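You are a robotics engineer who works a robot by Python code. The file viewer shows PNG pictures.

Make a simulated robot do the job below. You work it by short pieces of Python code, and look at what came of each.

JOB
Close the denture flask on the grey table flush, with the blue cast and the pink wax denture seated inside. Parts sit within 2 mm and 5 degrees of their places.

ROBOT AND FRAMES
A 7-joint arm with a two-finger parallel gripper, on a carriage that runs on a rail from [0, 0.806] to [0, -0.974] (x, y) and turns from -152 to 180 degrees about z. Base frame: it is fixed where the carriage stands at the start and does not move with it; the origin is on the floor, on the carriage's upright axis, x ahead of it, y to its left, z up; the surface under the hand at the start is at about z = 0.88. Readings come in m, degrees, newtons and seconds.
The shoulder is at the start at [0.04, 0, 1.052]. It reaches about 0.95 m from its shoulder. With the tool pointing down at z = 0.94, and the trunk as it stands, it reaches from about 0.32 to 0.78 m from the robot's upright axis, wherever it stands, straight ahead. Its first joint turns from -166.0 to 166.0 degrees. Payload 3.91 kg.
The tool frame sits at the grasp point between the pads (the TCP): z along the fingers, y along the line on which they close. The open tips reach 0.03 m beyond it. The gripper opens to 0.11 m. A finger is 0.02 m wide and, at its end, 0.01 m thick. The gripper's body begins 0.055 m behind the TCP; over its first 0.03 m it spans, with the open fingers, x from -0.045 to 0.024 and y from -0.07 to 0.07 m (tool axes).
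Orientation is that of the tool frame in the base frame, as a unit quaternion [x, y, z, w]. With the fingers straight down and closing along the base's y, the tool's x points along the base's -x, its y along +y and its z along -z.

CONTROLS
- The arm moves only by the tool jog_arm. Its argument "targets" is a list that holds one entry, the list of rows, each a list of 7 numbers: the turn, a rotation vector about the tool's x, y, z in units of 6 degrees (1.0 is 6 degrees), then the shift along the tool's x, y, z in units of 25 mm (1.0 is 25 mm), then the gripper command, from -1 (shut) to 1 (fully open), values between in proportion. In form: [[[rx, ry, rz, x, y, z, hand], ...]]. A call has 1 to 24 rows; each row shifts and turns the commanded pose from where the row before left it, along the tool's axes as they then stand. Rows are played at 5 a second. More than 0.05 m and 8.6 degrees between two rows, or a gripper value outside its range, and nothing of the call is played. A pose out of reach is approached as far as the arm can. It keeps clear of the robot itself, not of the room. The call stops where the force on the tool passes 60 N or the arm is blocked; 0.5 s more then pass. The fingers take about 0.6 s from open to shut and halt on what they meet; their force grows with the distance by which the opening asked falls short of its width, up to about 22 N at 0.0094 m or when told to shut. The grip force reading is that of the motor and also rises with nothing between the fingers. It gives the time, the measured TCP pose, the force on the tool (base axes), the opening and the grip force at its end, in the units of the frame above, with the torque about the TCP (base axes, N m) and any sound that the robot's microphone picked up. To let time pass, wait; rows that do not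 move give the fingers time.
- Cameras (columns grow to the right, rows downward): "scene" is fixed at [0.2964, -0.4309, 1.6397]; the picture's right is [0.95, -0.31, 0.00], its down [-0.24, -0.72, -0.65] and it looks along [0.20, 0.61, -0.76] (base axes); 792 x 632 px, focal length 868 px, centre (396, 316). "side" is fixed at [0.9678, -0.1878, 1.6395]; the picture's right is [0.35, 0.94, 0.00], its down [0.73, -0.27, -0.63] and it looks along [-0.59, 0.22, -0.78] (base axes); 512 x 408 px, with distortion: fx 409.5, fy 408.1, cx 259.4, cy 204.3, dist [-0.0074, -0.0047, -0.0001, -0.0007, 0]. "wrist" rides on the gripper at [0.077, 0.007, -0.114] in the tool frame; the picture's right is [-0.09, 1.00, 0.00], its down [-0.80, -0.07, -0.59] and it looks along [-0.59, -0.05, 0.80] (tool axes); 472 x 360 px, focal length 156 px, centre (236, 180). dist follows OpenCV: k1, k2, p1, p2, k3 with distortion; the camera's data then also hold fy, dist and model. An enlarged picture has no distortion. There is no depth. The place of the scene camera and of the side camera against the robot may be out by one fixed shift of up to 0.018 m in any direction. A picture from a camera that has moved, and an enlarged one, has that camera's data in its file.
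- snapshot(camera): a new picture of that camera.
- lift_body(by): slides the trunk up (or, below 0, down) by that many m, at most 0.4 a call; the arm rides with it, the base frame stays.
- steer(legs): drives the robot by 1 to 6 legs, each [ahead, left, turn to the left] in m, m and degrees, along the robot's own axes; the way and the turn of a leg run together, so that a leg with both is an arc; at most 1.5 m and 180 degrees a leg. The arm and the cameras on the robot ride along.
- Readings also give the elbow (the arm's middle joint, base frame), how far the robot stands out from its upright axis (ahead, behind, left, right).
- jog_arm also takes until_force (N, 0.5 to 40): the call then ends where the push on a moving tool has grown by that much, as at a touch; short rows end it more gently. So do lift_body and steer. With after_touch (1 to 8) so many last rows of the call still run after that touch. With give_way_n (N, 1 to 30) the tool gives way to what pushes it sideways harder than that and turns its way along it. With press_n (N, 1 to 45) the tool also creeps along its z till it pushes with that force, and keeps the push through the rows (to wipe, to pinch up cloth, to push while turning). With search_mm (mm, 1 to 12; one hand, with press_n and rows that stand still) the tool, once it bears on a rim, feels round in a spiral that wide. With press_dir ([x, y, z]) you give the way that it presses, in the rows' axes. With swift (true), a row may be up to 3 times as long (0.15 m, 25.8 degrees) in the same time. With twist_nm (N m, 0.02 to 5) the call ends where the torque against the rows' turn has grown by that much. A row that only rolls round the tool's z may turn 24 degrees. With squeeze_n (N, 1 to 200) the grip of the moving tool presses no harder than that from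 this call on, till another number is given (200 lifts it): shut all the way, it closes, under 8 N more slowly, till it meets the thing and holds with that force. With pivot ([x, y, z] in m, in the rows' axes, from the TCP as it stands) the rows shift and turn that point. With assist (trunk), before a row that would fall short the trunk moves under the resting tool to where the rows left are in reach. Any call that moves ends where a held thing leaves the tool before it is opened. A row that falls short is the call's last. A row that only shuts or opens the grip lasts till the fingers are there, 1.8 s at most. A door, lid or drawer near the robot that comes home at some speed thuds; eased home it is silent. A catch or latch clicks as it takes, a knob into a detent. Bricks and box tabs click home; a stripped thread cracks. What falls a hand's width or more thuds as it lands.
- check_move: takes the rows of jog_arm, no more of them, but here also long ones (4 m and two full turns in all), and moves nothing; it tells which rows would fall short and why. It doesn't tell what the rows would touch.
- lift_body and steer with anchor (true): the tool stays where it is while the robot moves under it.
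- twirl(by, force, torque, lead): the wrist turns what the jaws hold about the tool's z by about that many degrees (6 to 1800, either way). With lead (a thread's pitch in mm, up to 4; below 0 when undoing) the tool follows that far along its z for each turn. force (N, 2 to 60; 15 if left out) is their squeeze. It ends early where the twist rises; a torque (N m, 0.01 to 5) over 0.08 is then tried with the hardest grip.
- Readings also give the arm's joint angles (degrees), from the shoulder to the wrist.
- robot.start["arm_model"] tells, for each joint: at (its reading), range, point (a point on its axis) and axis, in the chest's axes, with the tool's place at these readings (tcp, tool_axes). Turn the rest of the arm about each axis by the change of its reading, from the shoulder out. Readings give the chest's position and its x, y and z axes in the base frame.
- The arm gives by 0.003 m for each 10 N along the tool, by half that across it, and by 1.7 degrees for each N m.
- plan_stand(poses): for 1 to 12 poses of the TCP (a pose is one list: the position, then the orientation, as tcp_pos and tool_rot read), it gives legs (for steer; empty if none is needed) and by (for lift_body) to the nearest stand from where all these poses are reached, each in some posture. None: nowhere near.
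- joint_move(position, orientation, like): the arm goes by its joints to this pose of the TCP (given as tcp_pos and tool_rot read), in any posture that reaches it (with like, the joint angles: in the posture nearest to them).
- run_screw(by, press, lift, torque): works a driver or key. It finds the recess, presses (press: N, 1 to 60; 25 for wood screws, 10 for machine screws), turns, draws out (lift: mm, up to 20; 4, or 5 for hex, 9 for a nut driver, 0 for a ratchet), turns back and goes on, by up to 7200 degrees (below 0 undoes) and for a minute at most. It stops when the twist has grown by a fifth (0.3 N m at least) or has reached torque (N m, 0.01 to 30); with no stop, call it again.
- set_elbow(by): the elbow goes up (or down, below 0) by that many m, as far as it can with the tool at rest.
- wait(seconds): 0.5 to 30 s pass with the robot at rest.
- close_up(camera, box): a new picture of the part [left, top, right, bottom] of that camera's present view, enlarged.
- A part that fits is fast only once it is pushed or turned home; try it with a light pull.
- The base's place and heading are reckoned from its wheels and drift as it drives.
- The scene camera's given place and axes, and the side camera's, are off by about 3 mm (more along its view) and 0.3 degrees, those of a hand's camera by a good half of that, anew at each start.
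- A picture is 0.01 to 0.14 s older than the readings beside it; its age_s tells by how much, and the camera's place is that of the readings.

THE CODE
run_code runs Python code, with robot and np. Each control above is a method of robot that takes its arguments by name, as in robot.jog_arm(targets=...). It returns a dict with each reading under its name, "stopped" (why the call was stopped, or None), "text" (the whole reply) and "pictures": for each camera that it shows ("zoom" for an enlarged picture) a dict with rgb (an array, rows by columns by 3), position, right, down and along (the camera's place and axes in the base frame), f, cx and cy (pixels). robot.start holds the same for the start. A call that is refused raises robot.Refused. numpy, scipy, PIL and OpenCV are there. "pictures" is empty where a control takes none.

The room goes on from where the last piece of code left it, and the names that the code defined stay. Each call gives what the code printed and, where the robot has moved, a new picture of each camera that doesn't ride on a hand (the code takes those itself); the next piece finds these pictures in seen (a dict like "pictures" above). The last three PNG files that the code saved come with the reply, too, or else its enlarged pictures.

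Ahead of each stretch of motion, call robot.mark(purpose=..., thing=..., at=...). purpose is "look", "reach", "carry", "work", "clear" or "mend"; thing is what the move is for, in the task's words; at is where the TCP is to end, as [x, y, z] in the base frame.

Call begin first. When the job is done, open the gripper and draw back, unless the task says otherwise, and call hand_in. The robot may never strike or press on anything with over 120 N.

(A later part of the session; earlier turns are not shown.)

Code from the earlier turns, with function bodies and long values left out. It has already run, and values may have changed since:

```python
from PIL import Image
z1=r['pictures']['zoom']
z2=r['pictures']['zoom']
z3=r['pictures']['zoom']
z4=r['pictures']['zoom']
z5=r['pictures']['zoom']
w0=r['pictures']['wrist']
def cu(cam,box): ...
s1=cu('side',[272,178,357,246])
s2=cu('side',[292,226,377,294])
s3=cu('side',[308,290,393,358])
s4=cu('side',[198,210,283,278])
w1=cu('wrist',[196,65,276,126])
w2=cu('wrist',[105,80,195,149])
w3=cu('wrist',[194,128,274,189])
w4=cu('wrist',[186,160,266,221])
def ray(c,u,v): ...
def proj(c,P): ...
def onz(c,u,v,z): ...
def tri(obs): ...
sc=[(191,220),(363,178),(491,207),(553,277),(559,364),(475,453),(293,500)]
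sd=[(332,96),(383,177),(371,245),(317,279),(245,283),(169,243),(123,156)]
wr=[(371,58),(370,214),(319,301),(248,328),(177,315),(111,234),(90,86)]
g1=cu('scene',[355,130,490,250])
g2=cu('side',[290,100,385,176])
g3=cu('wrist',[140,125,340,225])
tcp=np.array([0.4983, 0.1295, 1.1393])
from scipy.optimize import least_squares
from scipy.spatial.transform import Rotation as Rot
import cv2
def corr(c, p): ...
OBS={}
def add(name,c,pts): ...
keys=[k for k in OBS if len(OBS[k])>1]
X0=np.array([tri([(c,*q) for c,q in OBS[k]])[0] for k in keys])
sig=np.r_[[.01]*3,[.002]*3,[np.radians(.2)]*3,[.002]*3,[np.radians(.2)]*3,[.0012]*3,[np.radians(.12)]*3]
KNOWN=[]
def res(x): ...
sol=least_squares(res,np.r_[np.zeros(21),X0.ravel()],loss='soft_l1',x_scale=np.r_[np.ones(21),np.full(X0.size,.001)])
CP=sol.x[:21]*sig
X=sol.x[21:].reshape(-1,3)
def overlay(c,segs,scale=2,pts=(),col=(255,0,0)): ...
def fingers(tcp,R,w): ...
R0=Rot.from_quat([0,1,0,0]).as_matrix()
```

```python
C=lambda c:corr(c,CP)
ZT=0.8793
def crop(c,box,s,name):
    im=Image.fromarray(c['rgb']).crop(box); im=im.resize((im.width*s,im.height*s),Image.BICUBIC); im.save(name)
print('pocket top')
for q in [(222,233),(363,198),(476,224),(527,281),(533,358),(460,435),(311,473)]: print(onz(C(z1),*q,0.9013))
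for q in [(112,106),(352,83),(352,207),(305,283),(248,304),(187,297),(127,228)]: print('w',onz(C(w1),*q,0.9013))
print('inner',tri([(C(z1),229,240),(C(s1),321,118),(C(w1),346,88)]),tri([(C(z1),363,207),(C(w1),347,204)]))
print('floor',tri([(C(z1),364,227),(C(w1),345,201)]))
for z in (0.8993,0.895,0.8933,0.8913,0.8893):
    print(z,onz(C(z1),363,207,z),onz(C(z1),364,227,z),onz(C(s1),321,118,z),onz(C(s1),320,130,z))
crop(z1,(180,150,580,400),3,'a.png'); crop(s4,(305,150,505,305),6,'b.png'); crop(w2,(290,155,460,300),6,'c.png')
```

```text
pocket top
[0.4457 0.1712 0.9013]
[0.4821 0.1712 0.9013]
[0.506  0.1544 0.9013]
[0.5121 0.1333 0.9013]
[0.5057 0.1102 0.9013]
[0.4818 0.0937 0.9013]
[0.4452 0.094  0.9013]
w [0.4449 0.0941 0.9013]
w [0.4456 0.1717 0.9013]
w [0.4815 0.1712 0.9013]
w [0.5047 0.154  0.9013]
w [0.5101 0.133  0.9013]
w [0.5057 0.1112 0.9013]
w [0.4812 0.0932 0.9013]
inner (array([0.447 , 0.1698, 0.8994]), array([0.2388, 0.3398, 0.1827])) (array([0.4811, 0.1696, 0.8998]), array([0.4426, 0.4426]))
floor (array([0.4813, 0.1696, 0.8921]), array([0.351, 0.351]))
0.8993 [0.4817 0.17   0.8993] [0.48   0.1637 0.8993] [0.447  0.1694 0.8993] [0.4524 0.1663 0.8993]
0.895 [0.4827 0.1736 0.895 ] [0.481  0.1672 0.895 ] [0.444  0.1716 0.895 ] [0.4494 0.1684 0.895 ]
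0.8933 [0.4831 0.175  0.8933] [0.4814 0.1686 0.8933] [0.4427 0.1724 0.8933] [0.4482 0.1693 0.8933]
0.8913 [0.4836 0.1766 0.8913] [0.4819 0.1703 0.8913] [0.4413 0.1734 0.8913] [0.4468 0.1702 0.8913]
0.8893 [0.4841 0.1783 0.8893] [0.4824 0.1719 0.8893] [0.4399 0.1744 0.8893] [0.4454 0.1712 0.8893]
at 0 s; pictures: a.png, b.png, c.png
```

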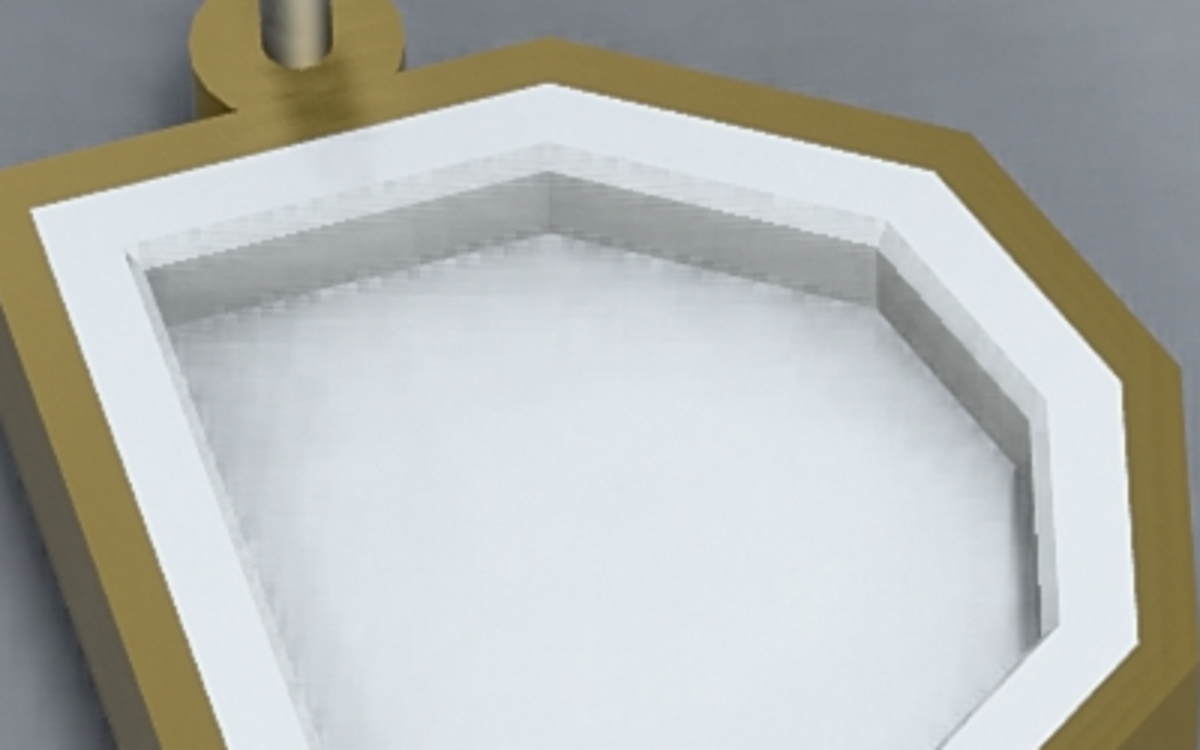

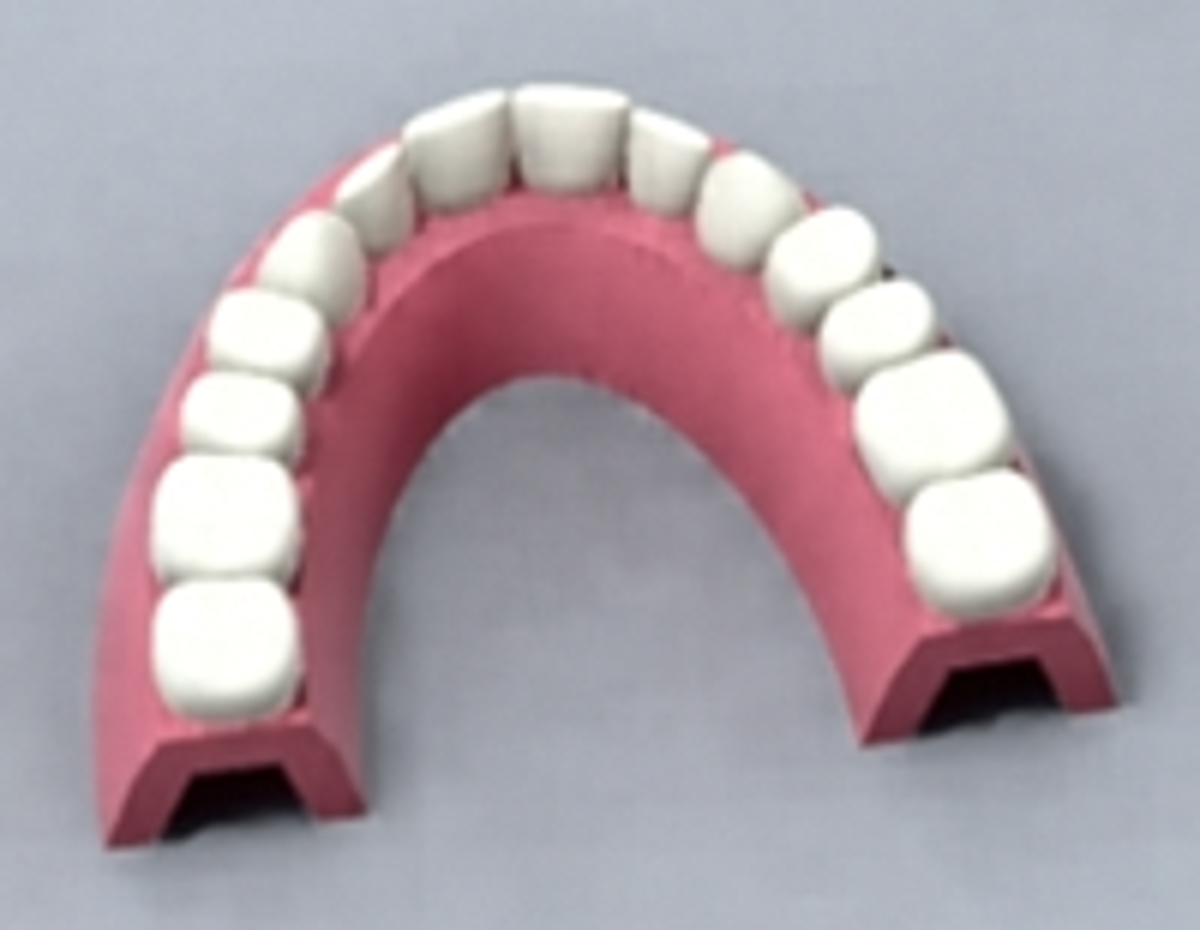

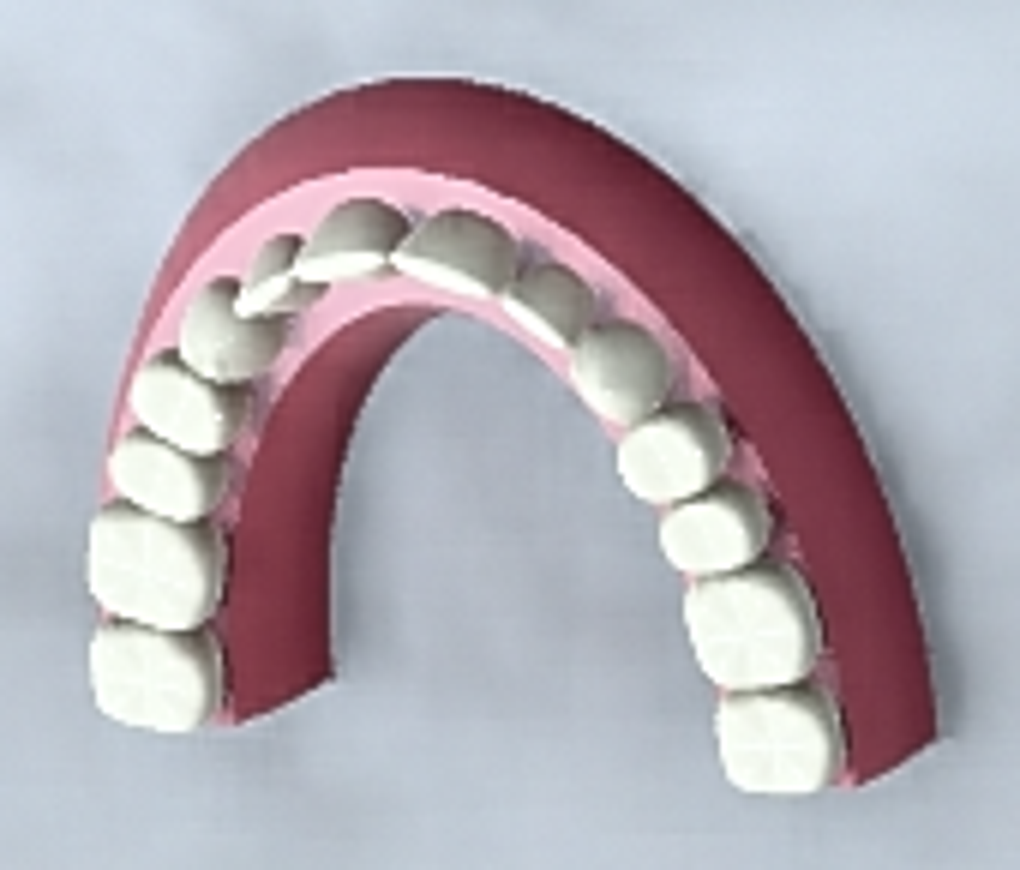

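```python
from scipy.ndimage import map_coordinates, gaussian_filter
def Rz(d): return Rot.from_euler('z',d,degrees=True).as_matrix()
def ortho(c,z,ctr,yaw,half=.055,n=660):
    g=(np.arange(n)-n/2)/n*2*half
    U,V=np.meshgrid(g,-g)
    P=np.stack([U,V,0*U],-1).reshape(-1,3)@Rz(yaw).T+[ctr[0],ctr[1],z]
    q=proj(C(c),P).reshape(n,n,2).astype(np.float32)
    im=cv2.remap(c['rgb'],q[...,0],q[...,1],cv2.INTER_CUBIC)
    return im
P=dict(zip(keys,X))
cb=(P['ct',0]+P['ct',6])/2; d=P['ct',6]-P['ct',0]; cyaw=np.degrees(np.arctan2(d[1],d[0]))-90
print(cb,cyaw,np.linalg.norm(d))
loc=lambda p,o,y:(np.array(p)-o)@Rz(y)*1000
for i in range(7): print(loc(P['ct',i],cb,cyaw))
print('ridge top')
for q in [(226,173),(257,172),(537,168),(568,167),(410,391),(410,421),(263,310),(290,300),(510,300),(543,300)]: print(loc(onz(C(z5),*q,.9033),cb,cyaw))
print('ridge bottom')
for q in [(210,194),(270,194),(520,190),(580,189),(410,457)]: print(loc(onz(C(z5),*q,.8955),cb,cyaw))
print('cast bottom')
for q in [(148,373),(264,520),(411,557),(552,515)]: print(loc(onz(C(z5),*q,ZT),cb,cyaw))
print('denture')
f4=lambda u,v:((u+.5)/6-.5+305,(v+.5)/6-.5+150); f2=lambda u,v:((u+.5)/6-.5+290,(v+.5)/6-.5+155)
for q in [(104,849),(160,841),(315,820),(368,812),(862,746),(917,737),(1066,714),(1118,706)]: print(onz(C(s4),*f4(*q),ZT))
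print(onz(C(z4),532,501,ZT),onz(C(z4),480,254,ZT),onz(C(w2),*f2(335,677),ZT),onz(C(w2),*f2(938,738),ZT))
print('top',tri([(C(z4),534,443),(C(s4),*f4(160,742))]),tri([(C(z4),480,195),(C(s4),*f4(918,638))]),tri([(C(w2),*f2(857,786)),(C(s4),*f4(1066,615))]))
print('molars',tri([(C(z4),503,406),(C(s4),*f4(226,640)),(C(w2),*f2(146,680))]),tri([(C(z4),449,163),(C(s4),*f4(980,532)),(C(w2),*f2(772,748))]))
print('incisor',tri([(C(z4),272,298),(C(s4),*f4(510,93)),(C(w2),*f2(392,262))]))
Image.fromarray(np.hstack([ortho(z3,.8885,(.7429,.0703),0,.07),ortho(s3,.8885,(.7429,.0703),0,.07)])).save('a.png')
crop(z3,(130,230,450,520),4,'b.png');crop(s3,(160,230,460,400),4,'c.png')
```

```text
[ 0.4837 -0.0739  0.8958] -107.11799427054068 0.07386739234406296
[ -0.     -36.9335   0.1065]
[ 33.9481 -37.1529  -0.1715]
[ 56.75   -21.0215  -0.7473]
[62.903  -0.2084 -0.1594]
[56.7146 21.2037 -0.6929]
[33.7864 37.0192 -0.7314]
[ 0.     36.9335 -0.1065]
ridge top
[ 13.3694 -25.2258   7.4758]
[ 13.2911 -20.6428   7.4758]
[13.403  20.7362  7.4758]
[13.3247 25.3273  7.4758]
[48.3449 -0.3249  7.4758]
[52.9401 -0.6254  7.4758]
[ 35.3688 -20.8148   7.4758]
[ 33.8686 -16.8196   7.4758]
[34.4566 15.1168  7.4758]
[34.5448 19.9069  7.4758]
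ridge bottom
[ 12.6577 -27.3533  -0.3242]
[ 12.8224 -18.4283  -0.3242]
[12.8543 18.8068 -0.3242]
[12.8554 27.7487 -0.3242]
[54.775  -0.323  -0.3242]
cast bottom
[ 33.2561 -36.9993 -16.5242]
[ 56.5982 -20.8759 -16.5242]
[ 62.6518   0.1845 -16.5242]
[ 56.5993  21.1733 -16.5242]
denture
[ 0.5322 -0.0468  0.8793]
[ 0.5328 -0.0435  0.8793]
[ 0.5347 -0.0343  0.8793]
[ 0.5353 -0.0311  0.8793]
[ 0.5413 -0.0016  0.8793]
[0.5419 0.0018 0.8793]
[0.5435 0.0108 0.8793]
[0.5441 0.0139 0.8793]
[ 0.5322 -0.047   0.8793] [ 0.5415 -0.0018  0.8793] [ 0.5353 -0.031   0.8793] [0.5441 0.014  0.8793]
top (array([ 0.533 , -0.0434,  0.8907]), array([0.0323, 0.0323])) (array([0.5421, 0.0016, 0.8911]), array([0.2446, 0.2446])) (array([0.5434, 0.0105, 0.8903]), array([0.083, 0.083]))
molars (array([ 0.5297, -0.038 ,  0.8945]), array([0.2515, 0.2415, 0.2207])) (array([0.5385, 0.0067, 0.8948]), array([0.2554, 0.1965, 0.1162]))
incisor (array([ 0.5014, -0.0093,  0.8975]), array([0.3813, 0.3465, 0.2289]))
at 0 s; pictures: a.png, b.png, c.png
```

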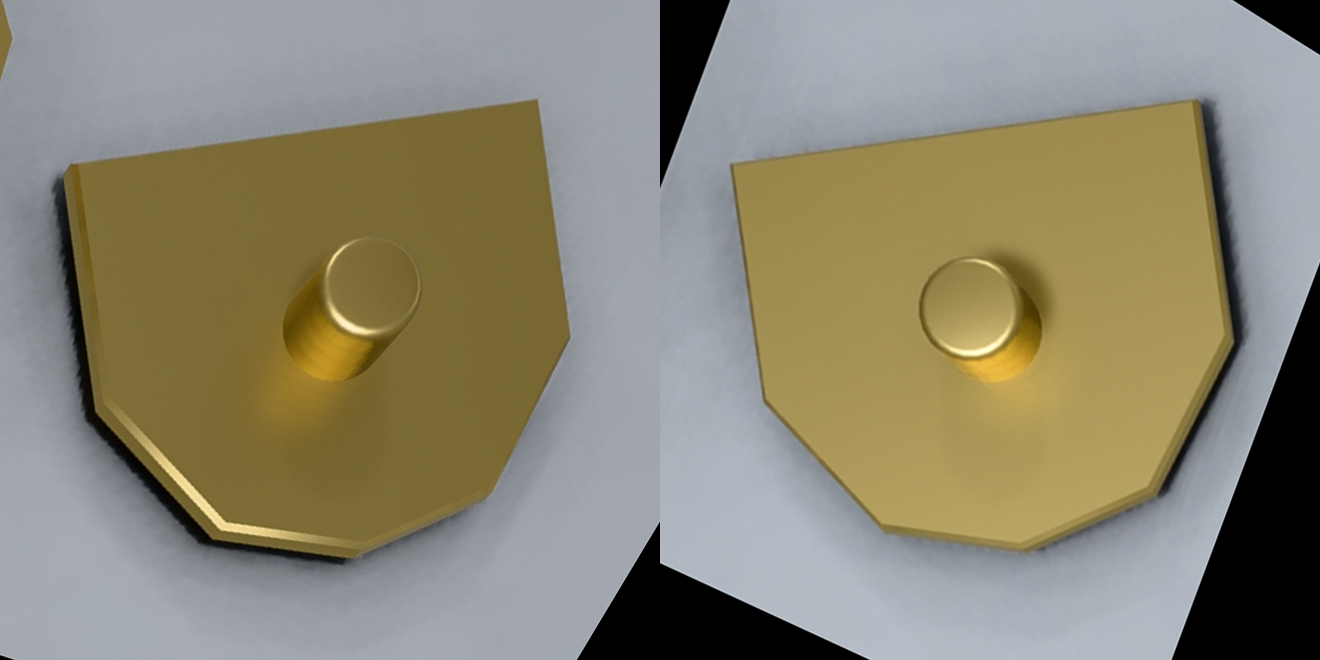

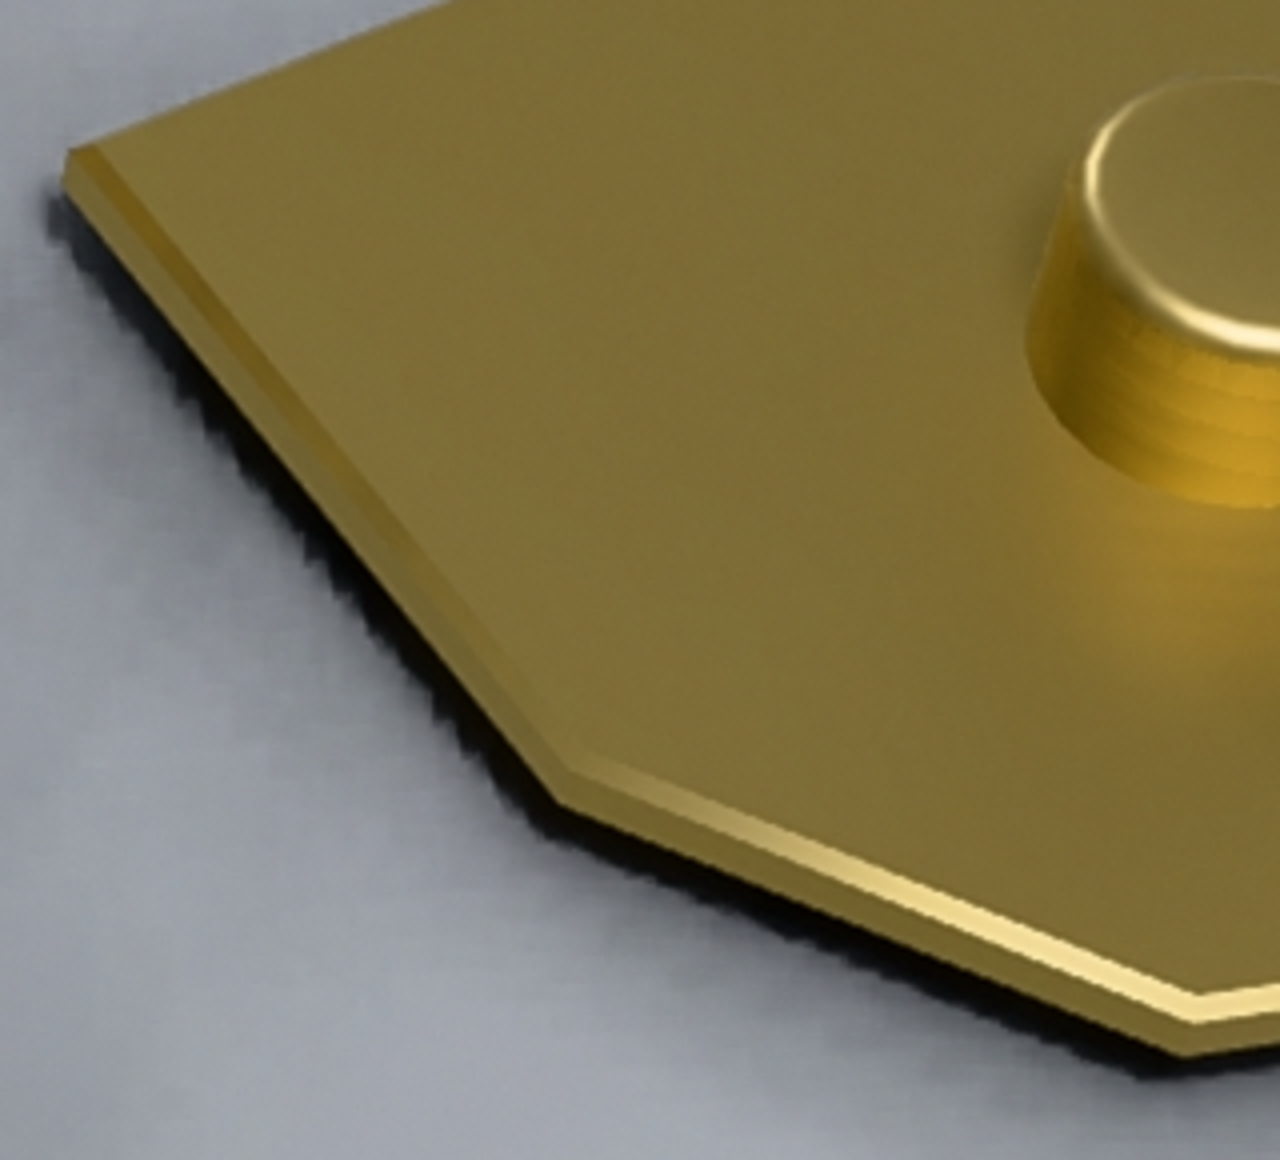

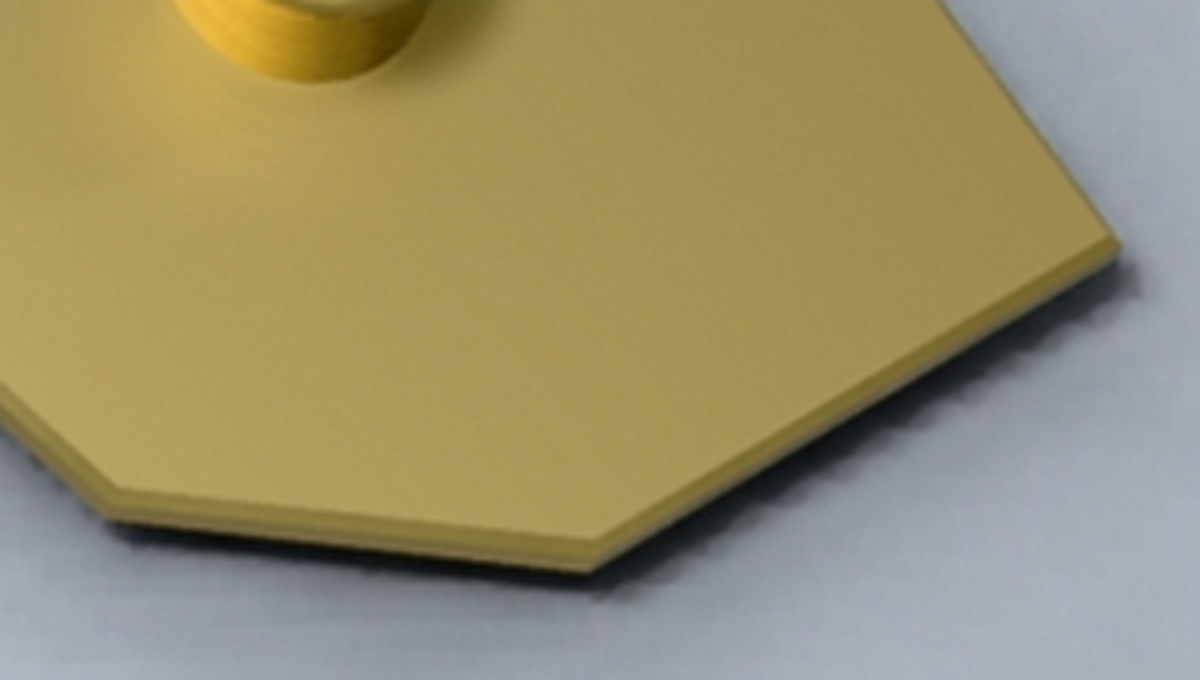

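```python
from scipy.spatial.transform import Slerp
ST=dict(robot.start)
def pose(): return np.array(ST['tcp_pos'],float),Rot.from_quat(ST['tool_rot']).as_matrix()
def RT(psi): return Rz(psi)@R0
def ypr(R): return Rot.from_matrix(R@R0.T).as_euler('ZYX',degrees=True)
H=lambda w:float(np.clip(2*w/.11-1,-1,1))
def rows_from(poses,hands,start=None):
    p,R=start if start is not None else pose(); rows=[]
    for (q,S),h in zip(poses,hands):
        rv=Rot.from_matrix(R.T@S).as_rotvec(degrees=True)/6; sh=R.T@(q-p)/.025
        rows.append([float(a) for a in (*rv,*sh,h)]); p,R=q,S
    return rows
def trap(t,a=.25):
    t=np.clip(t,0,1);v=1/(1-a)
    return np.where(t<a,v*t*t/(2*a),np.where(t>1-a,1-v*(1-t)**2/(2*a),v*(t-a/2)))
def rounded(W,r=.03):
    W=[np.array(w,float) for w in W];pts=[W[0]]
    for i in range(1,len(W)-1):
        a,b,c=W[i-1:i+2];la=np.linalg.norm(b-a);lc=np.linalg.norm(c-b)
        p0=b+(a-b)/la*min(r,la*(.5 if i>1 else .7));p2=b+(c-b)/lc*min(r,lc*(.5 if i<len(W)-2 else .7))
        for t in np.linspace(0,1,15): pts.append((1-t)**2*p0+2*t*(1-t)*b+t*t*p2)
    pts.append(W[-1]);pts=np.array(pts);s=np.r_[0,np.cumsum(np.linalg.norm(np.diff(pts,axis=0),axis=1))]
    return lambda u:np.array([np.interp(u*s[-1],s,pts[:,k]) for k in range(3)])
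def plan(W,psi0,psi1,n,h0,h1=None,tw=(0,1),hw=(0,1),r=.03,start=None,ra=.2):
    p,R=start if start is not None else pose()
    f=rounded([p]+list(W),r);h1=h0 if h1 is None else h1
    E=Rot.from_matrix(R@RT(psi0).T).as_rotvec()
    poses=[];hands=[]
    for i in range(1,n+1):
        t=i/n;u=float(trap((t-tw[0])/(tw[1]-tw[0]),ra))
        poses.append((f(float(trap(t))),Rot.from_rotvec(E*(1-u)).as_matrix()@RT(psi0+(psi1-psi0)*u)))
        hands.append(h0+(h1-h0)*float(np.clip((t-hw[0])/(hw[1]-hw[0]),0,1)))
    rows=rows_from(poses,hands,(p,R));a=np.array(rows)
    print('max step mm/deg',np.linalg.norm(a[:,3:6],axis=1).max()*25,np.linalg.norm(a[:,:3],axis=1).max()*6)
    return rows
def show(r):
    global ST
    ST=r;p,R=pose()
    print('t',r['t'],'stop',r['stopped'],'p',p,'ypr',ypr(R),'F',r['ft_force'],'T',r['torque'],'w',r['grip_width'],'gf',r['grip_force'],'J',r['joint angles'])
    ex=[k for k in r if k not in robot.start]
    for k in ex: print('  ',k,r[k])
    return r
def jog(rows,**k): return show(robot.jog_arm(targets=[rows],**k))
BO=np.array([.4344,.1328,0]);BY=-.32
CO=np.array([.4837,-.0739,0]);CY=-107.1
DO=np.array([.5382,-.0165,0]);DY=168.94
at=lambda O,Y,x,z,y=0:O+Rz(Y)@[x,y,0]+[0,0,z]
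gc=at(CO,CY,.025,.9198);pc=at(BO,BY,.038,.9328);gd=at(DO,DY,.007,.9108);pd=at(BO,BY,.033,.94)
print(gc,pc,gd,pd)
up=np.array([0,0,1.])
seq=[(gc+.04*up,RT(CY+180)),(gc,RT(CY+180)),(gc+.06*up,RT(CY+180)),(pc+.05*up,RT(BY+180)),(pc,RT(BY+180)),(pc+.05*up,RT(BY+180)),(gd+.05*up,RT(DY)),(gd,RT(DY)),(gd+.06*up,RT(DY)),(pd+.04*up,RT(BY)),(pd,RT(BY))]
print(robot.check_move(targets=[rows_from(seq,[1]*len(seq))])['text'])
```

```text
[ 0.4763 -0.0978  0.9198] [0.4724 0.1326 0.9328] [ 0.5313 -0.0152  0.9108] [0.4674 0.1326 0.94  ]
every row is in reach
at 0 s; pictures: scene, side
```

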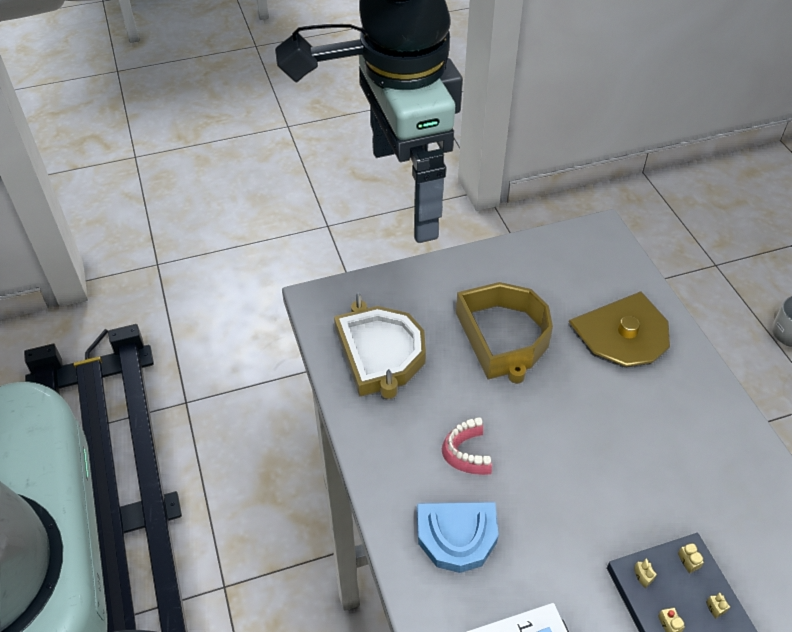

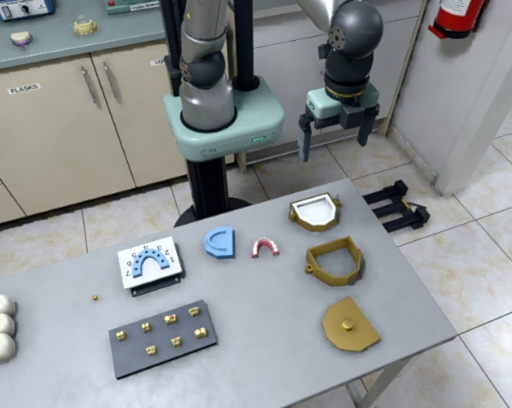

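```python
robot.mark(purpose='reach',thing='blue cast',at=[float(a) for a in gc])
r=jog(plan([gc+.075*up,gc+.015*up],0,CY+180,15,1,H(.09),tw=(0,.85),hw=(.1,.7),r=.06))
print(r['text'])
def hept(off=0):
    V=np.array([(0,37),(33.8,37),(56.7,21.1),(62.9,0),(56.7,-21.1),(33.8,-37),(0,-37)])/1000.
    out=[]
    for i in range(7):
        a,b,c=V[i-1],V[i],V[(i+1)%7]
        n=[np.array([-(q-p)[1],(q-p)[0]])/np.linalg.norm(q-p) for p,q in((a,b),(b,c))]
        out.append(b+np.linalg.solve(np.array(n),[off,off]))
    return np.array(out)
def loop(V,z,dx=0): return np.array([(x+dx,y,z) for x,y in list(V)+[V[0]]])
def arch(off,z,dx=0,n=31):
    t=np.linspace(-np.pi/2,np.pi/2,n);a,b=.023,.0375
    N=np.stack([a*np.cos(t),b*np.sin(t)],1);N/=np.linalg.norm(N,axis=1)[:,None]
    return np.c_[np.stack([b*np.cos(t)+dx,a*np.sin(t)],1)+off*N,np.full(n,z)]
M_cast=[loop(hept(),0),loop(hept(),.0158),arch(.0023,.024,.013),arch(-.0023,.024,.013)]
def place(M,O,R): return [m@R.T+O for m in M]
def zoom(cam,Pc,half=.06):
    base=dict(robot.start['pictures'][cam]) if cam!='wrist' else robot.snapshot(camera='wrist')['pictures']['wrist']
    base['cam']=cam;base['R']=pose()[1]
    q=proj(C(base),Pc)[0];hgt,wid=base['rgb'].shape[:2]
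    hv=half*base['f']/((Pc-base['position'])@base['along']);hv=min(hv,hgt/2);hu=hv*wid/hgt
    q=np.clip(q,[hu,hv],[wid-hu,hgt-hv])
    z=cu(cam,[int(round(a)) for a in (q[0]-hu,q[1]-hv,q[0]+hu,q[1]+hv)]);z['cam']=cam;z['R']=pose()[1];z['tcp']=pose()[0];z['w']=ST['grip_width']
    return z
def look3(Pc,segs,half=(.055,.06,.06)):
    zs=[zoom(c,Pc,h) for c,h in zip(('scene','side','wrist'),half)]
    draw3(zs,segs);return zs
def draw3(zs,segs):
    for n,z in zip('abc',zs): Image.fromarray(overlay(z,segs,scale={'scene':1.5,'side':2.25,'wrist':2.5}[z['cam']])).save(n+'.png')
L1=look3(gc-.025*up,place(M_cast,CO+ZT*up,Rz(CY))+fingers(*pose(),ST['grip_width']))
```

```text
max step mm/deg 28.631479598351323 7.147058823529432
t 3.5 stop None p [ 0.4759 -0.0968  0.9355] ypr [72.9144  0.      0.    ] F [-0.8, 0.7, 0.0] T [-0.01, 0.04, 0.01] w 0.0902 gf 0.0 J [10.0, 22.8, -3.0, 116.4, 1.8, 40.8, -87.0]
   joints allow a turn about the tool's z of [310.0, -140.0]
t: 3.5
tcp_pos: [0.4759, -0.0968, 0.9355]
tool_rot: [-0.594, 0.804, 0.0, 0.0]
ft_force: [-0.8, 0.7, 0.0]
torque: [-0.01, 0.04, 0.01]
grip_width: 0.0902
grip_force: 0.0
joint angles: [10.0, 22.8, -3.0, 116.4, 1.8, 40.8, -87.0]
elbow: [0.2192, -0.0329, 1.3869]
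joints allow a turn about the tool's z of: [310.0, -140.0]
trunk travel left (down, up): [-0.497, 0.093]
robot x, y, heading: [0.0014, 0.0006, -0.1]
stands out: [0.536, 0.209, 1.016, 1.184]
chest position: [0.0005, -0.0003, 1.0511]
chest axes: [[1.0, 0.0, -0.0001], [0.0, 1.0, 0.0], [0.0001, 0.0, 1.0]]
at 4 s; pictures: scene, side, a.png, b.png, c.png
```

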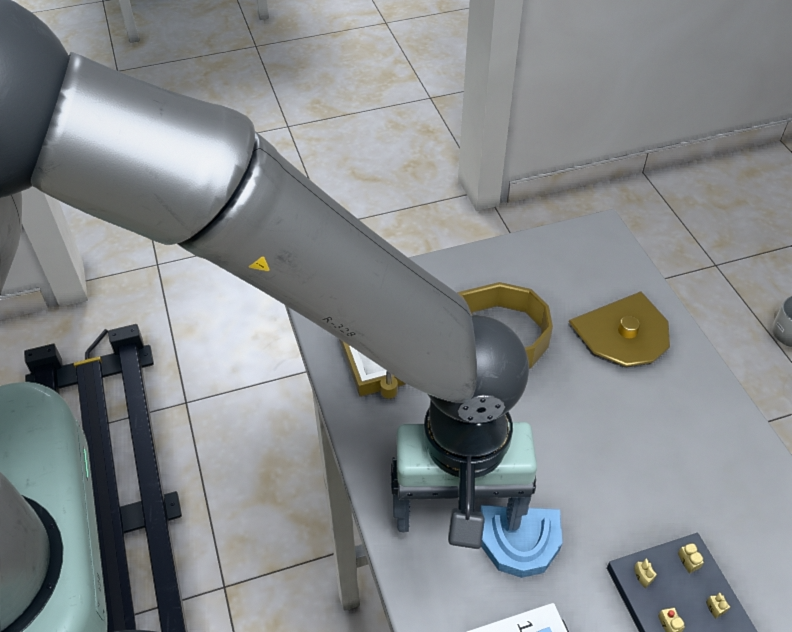

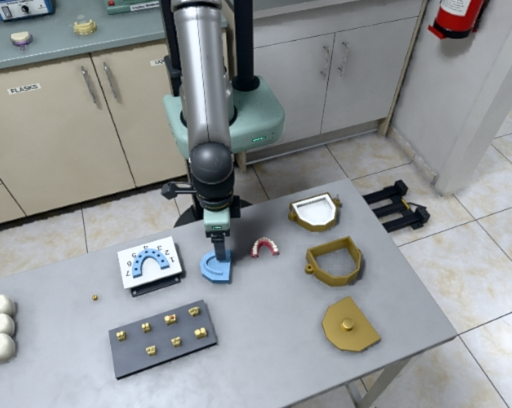

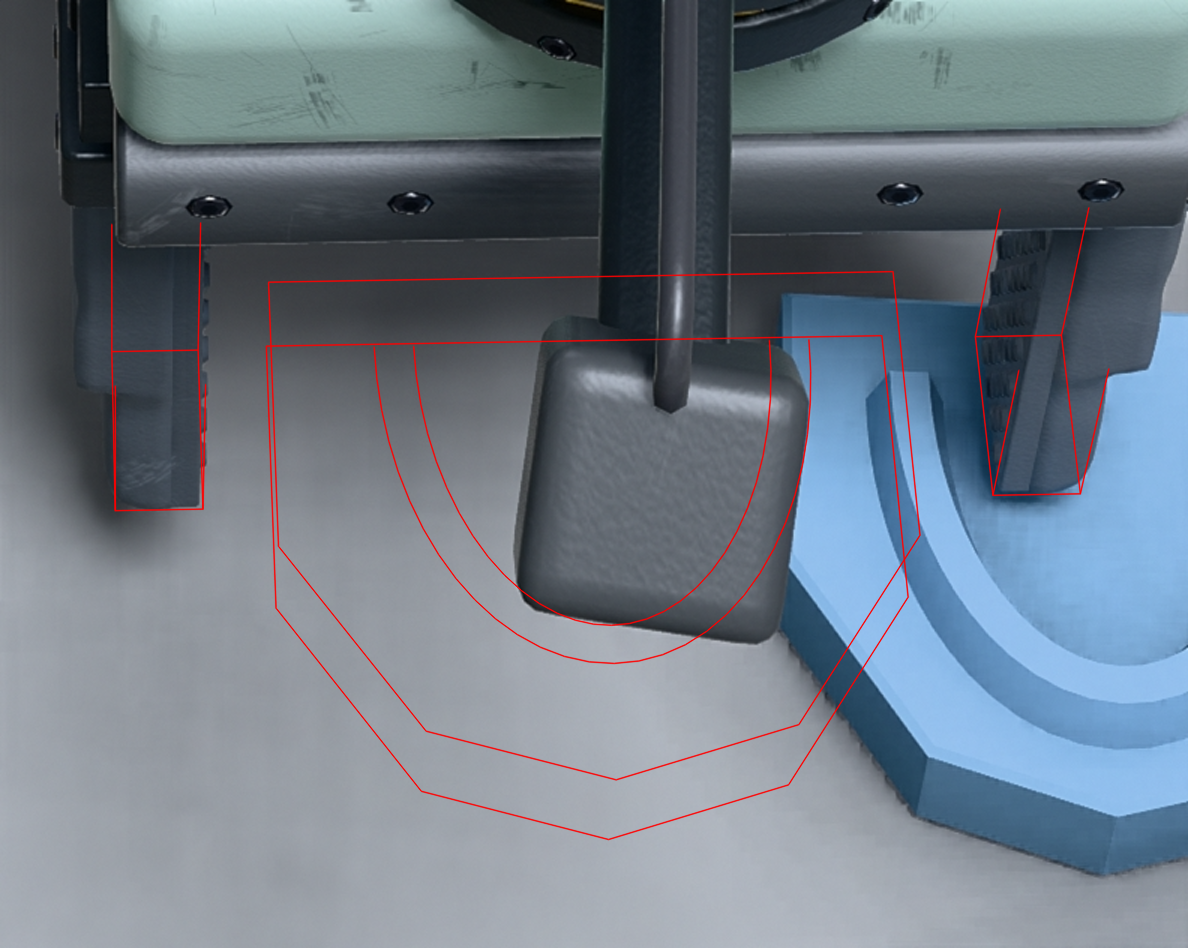

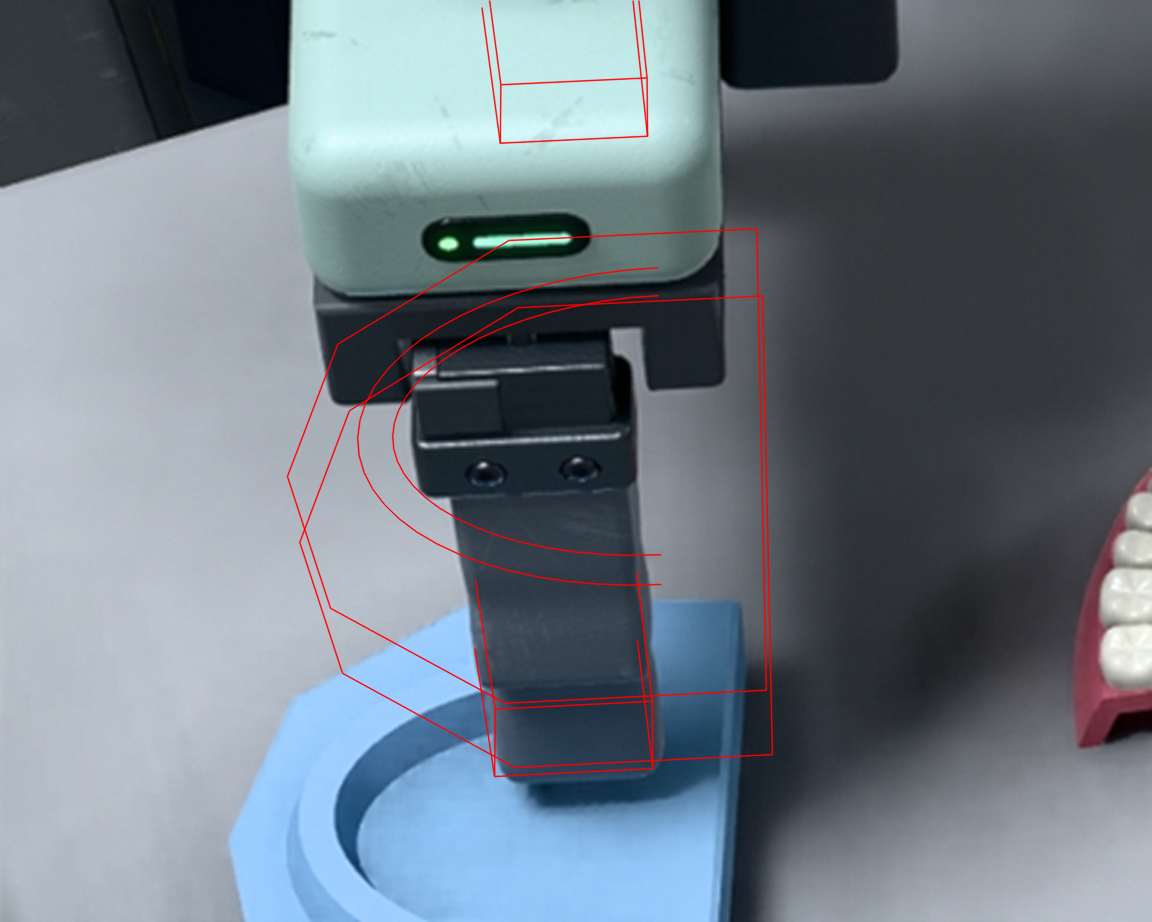

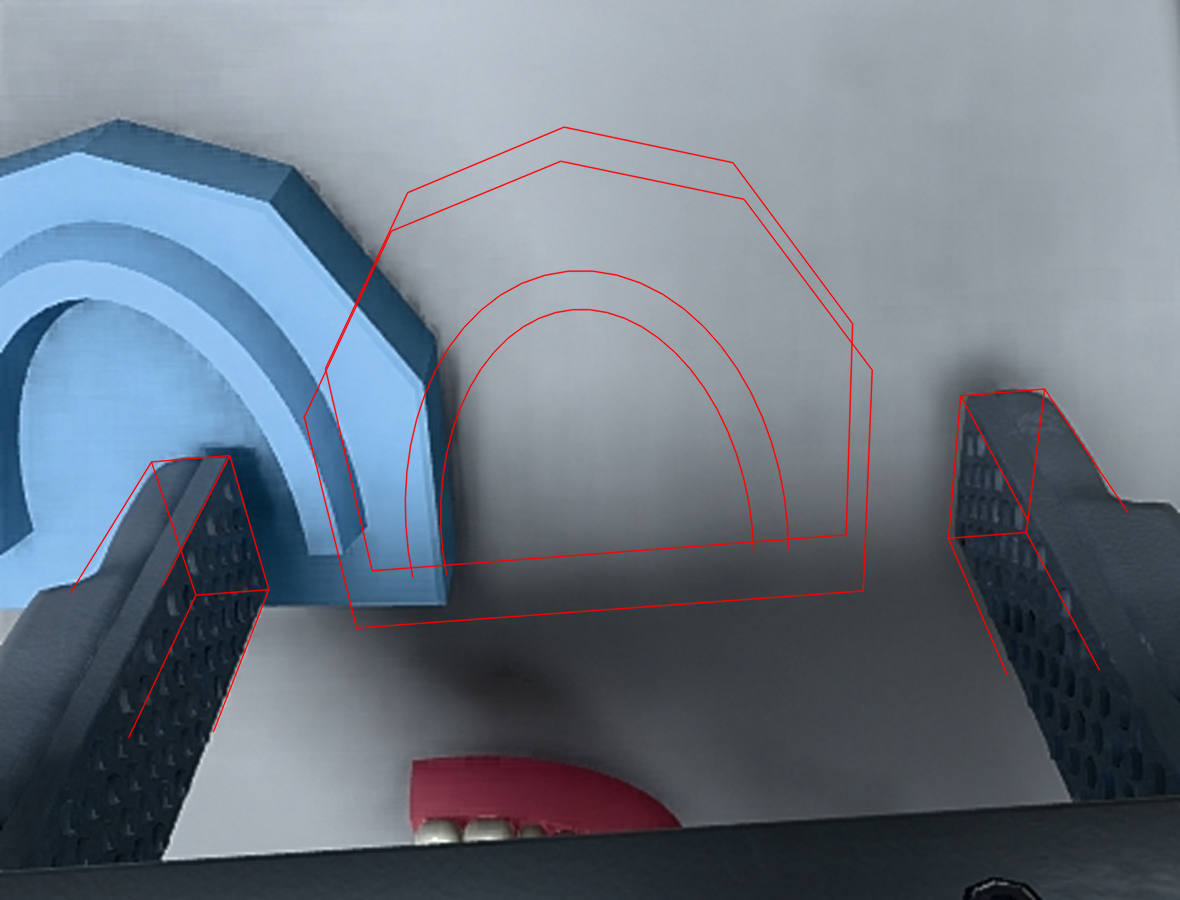

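```python
def fitpose(obs,O,Y,full=False):
    # obs: list of (cam, model point, pixel)
    def T(x):
        if full: return O+x[:3]*1e-3,Rot.from_euler('ZYX',[Y+x[3],x[4],x[5]],degrees=True).as_matrix()
        return O+np.r_[x[:2]*1e-3,0],Rz(Y+x[2])
    cs=[C(c) for c,m,q in obs]
    def f(x):
        o,R=T(x);return np.concatenate([proj(cc,o+R@np.array(m))[0]-q for cc,(c,m,q) in zip(cs,obs)])
    s=least_squares(f,np.zeros(6 if full else 3),loss='soft_l1');o,R=T(s.x)
    print('fit',o,Rot.from_matrix(R).as_euler('ZYX',degrees=True),'res',np.round(s.fun,1))
    return o,R
un=lambda q,s:(np.array(q)+.5)/s-.5
V=hept()
obs=[(L1[0],(*V[i],z),un(q,1.5)) for i,z,q in [(6,.0158,(782,294)),(4,.0158,(928,758)),(3,.0158,(1117,817)),(3,0,(1104,876)),(4,0,(917,816))]]
o,R=fitpose(obs,CO+ZT*up,CY)
obs2=[(L1[2],(*V[i],z),un(q,2.5)) for i,z,q in [(6,.0158,(445,605)),(5,.0158,(423,381)),(4,.0158,(269,203)),(3,.0158,(78,152)),(3,0,(118,119)),(4,0,(293,166))]]
o2,R2=fitpose(obs2,CO+ZT*up,CY)
L2=look3(o+R@[.03,0,.015],place(M_cast,o,R)+fingers(*pose(),ST['grip_width']))
```

```text
fit [ 0.5399 -0.0971  0.8793] [-111.2132    0.        0.    ] res [ 0.   1.4  0.2 -1.6  1.   0.1 -0.5  0.3 -0.6 -0.3]
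fit [ 0.5393 -0.0974  0.8793] [-111.1528    0.        0.    ] res [ 0.2 -1.6 -0.5  0.5 -0.3  0.1 -0.3  0.   0.5 -0.2  0.5  0.2]
at 4 s; pictures: a.png, b.png, c.png
```

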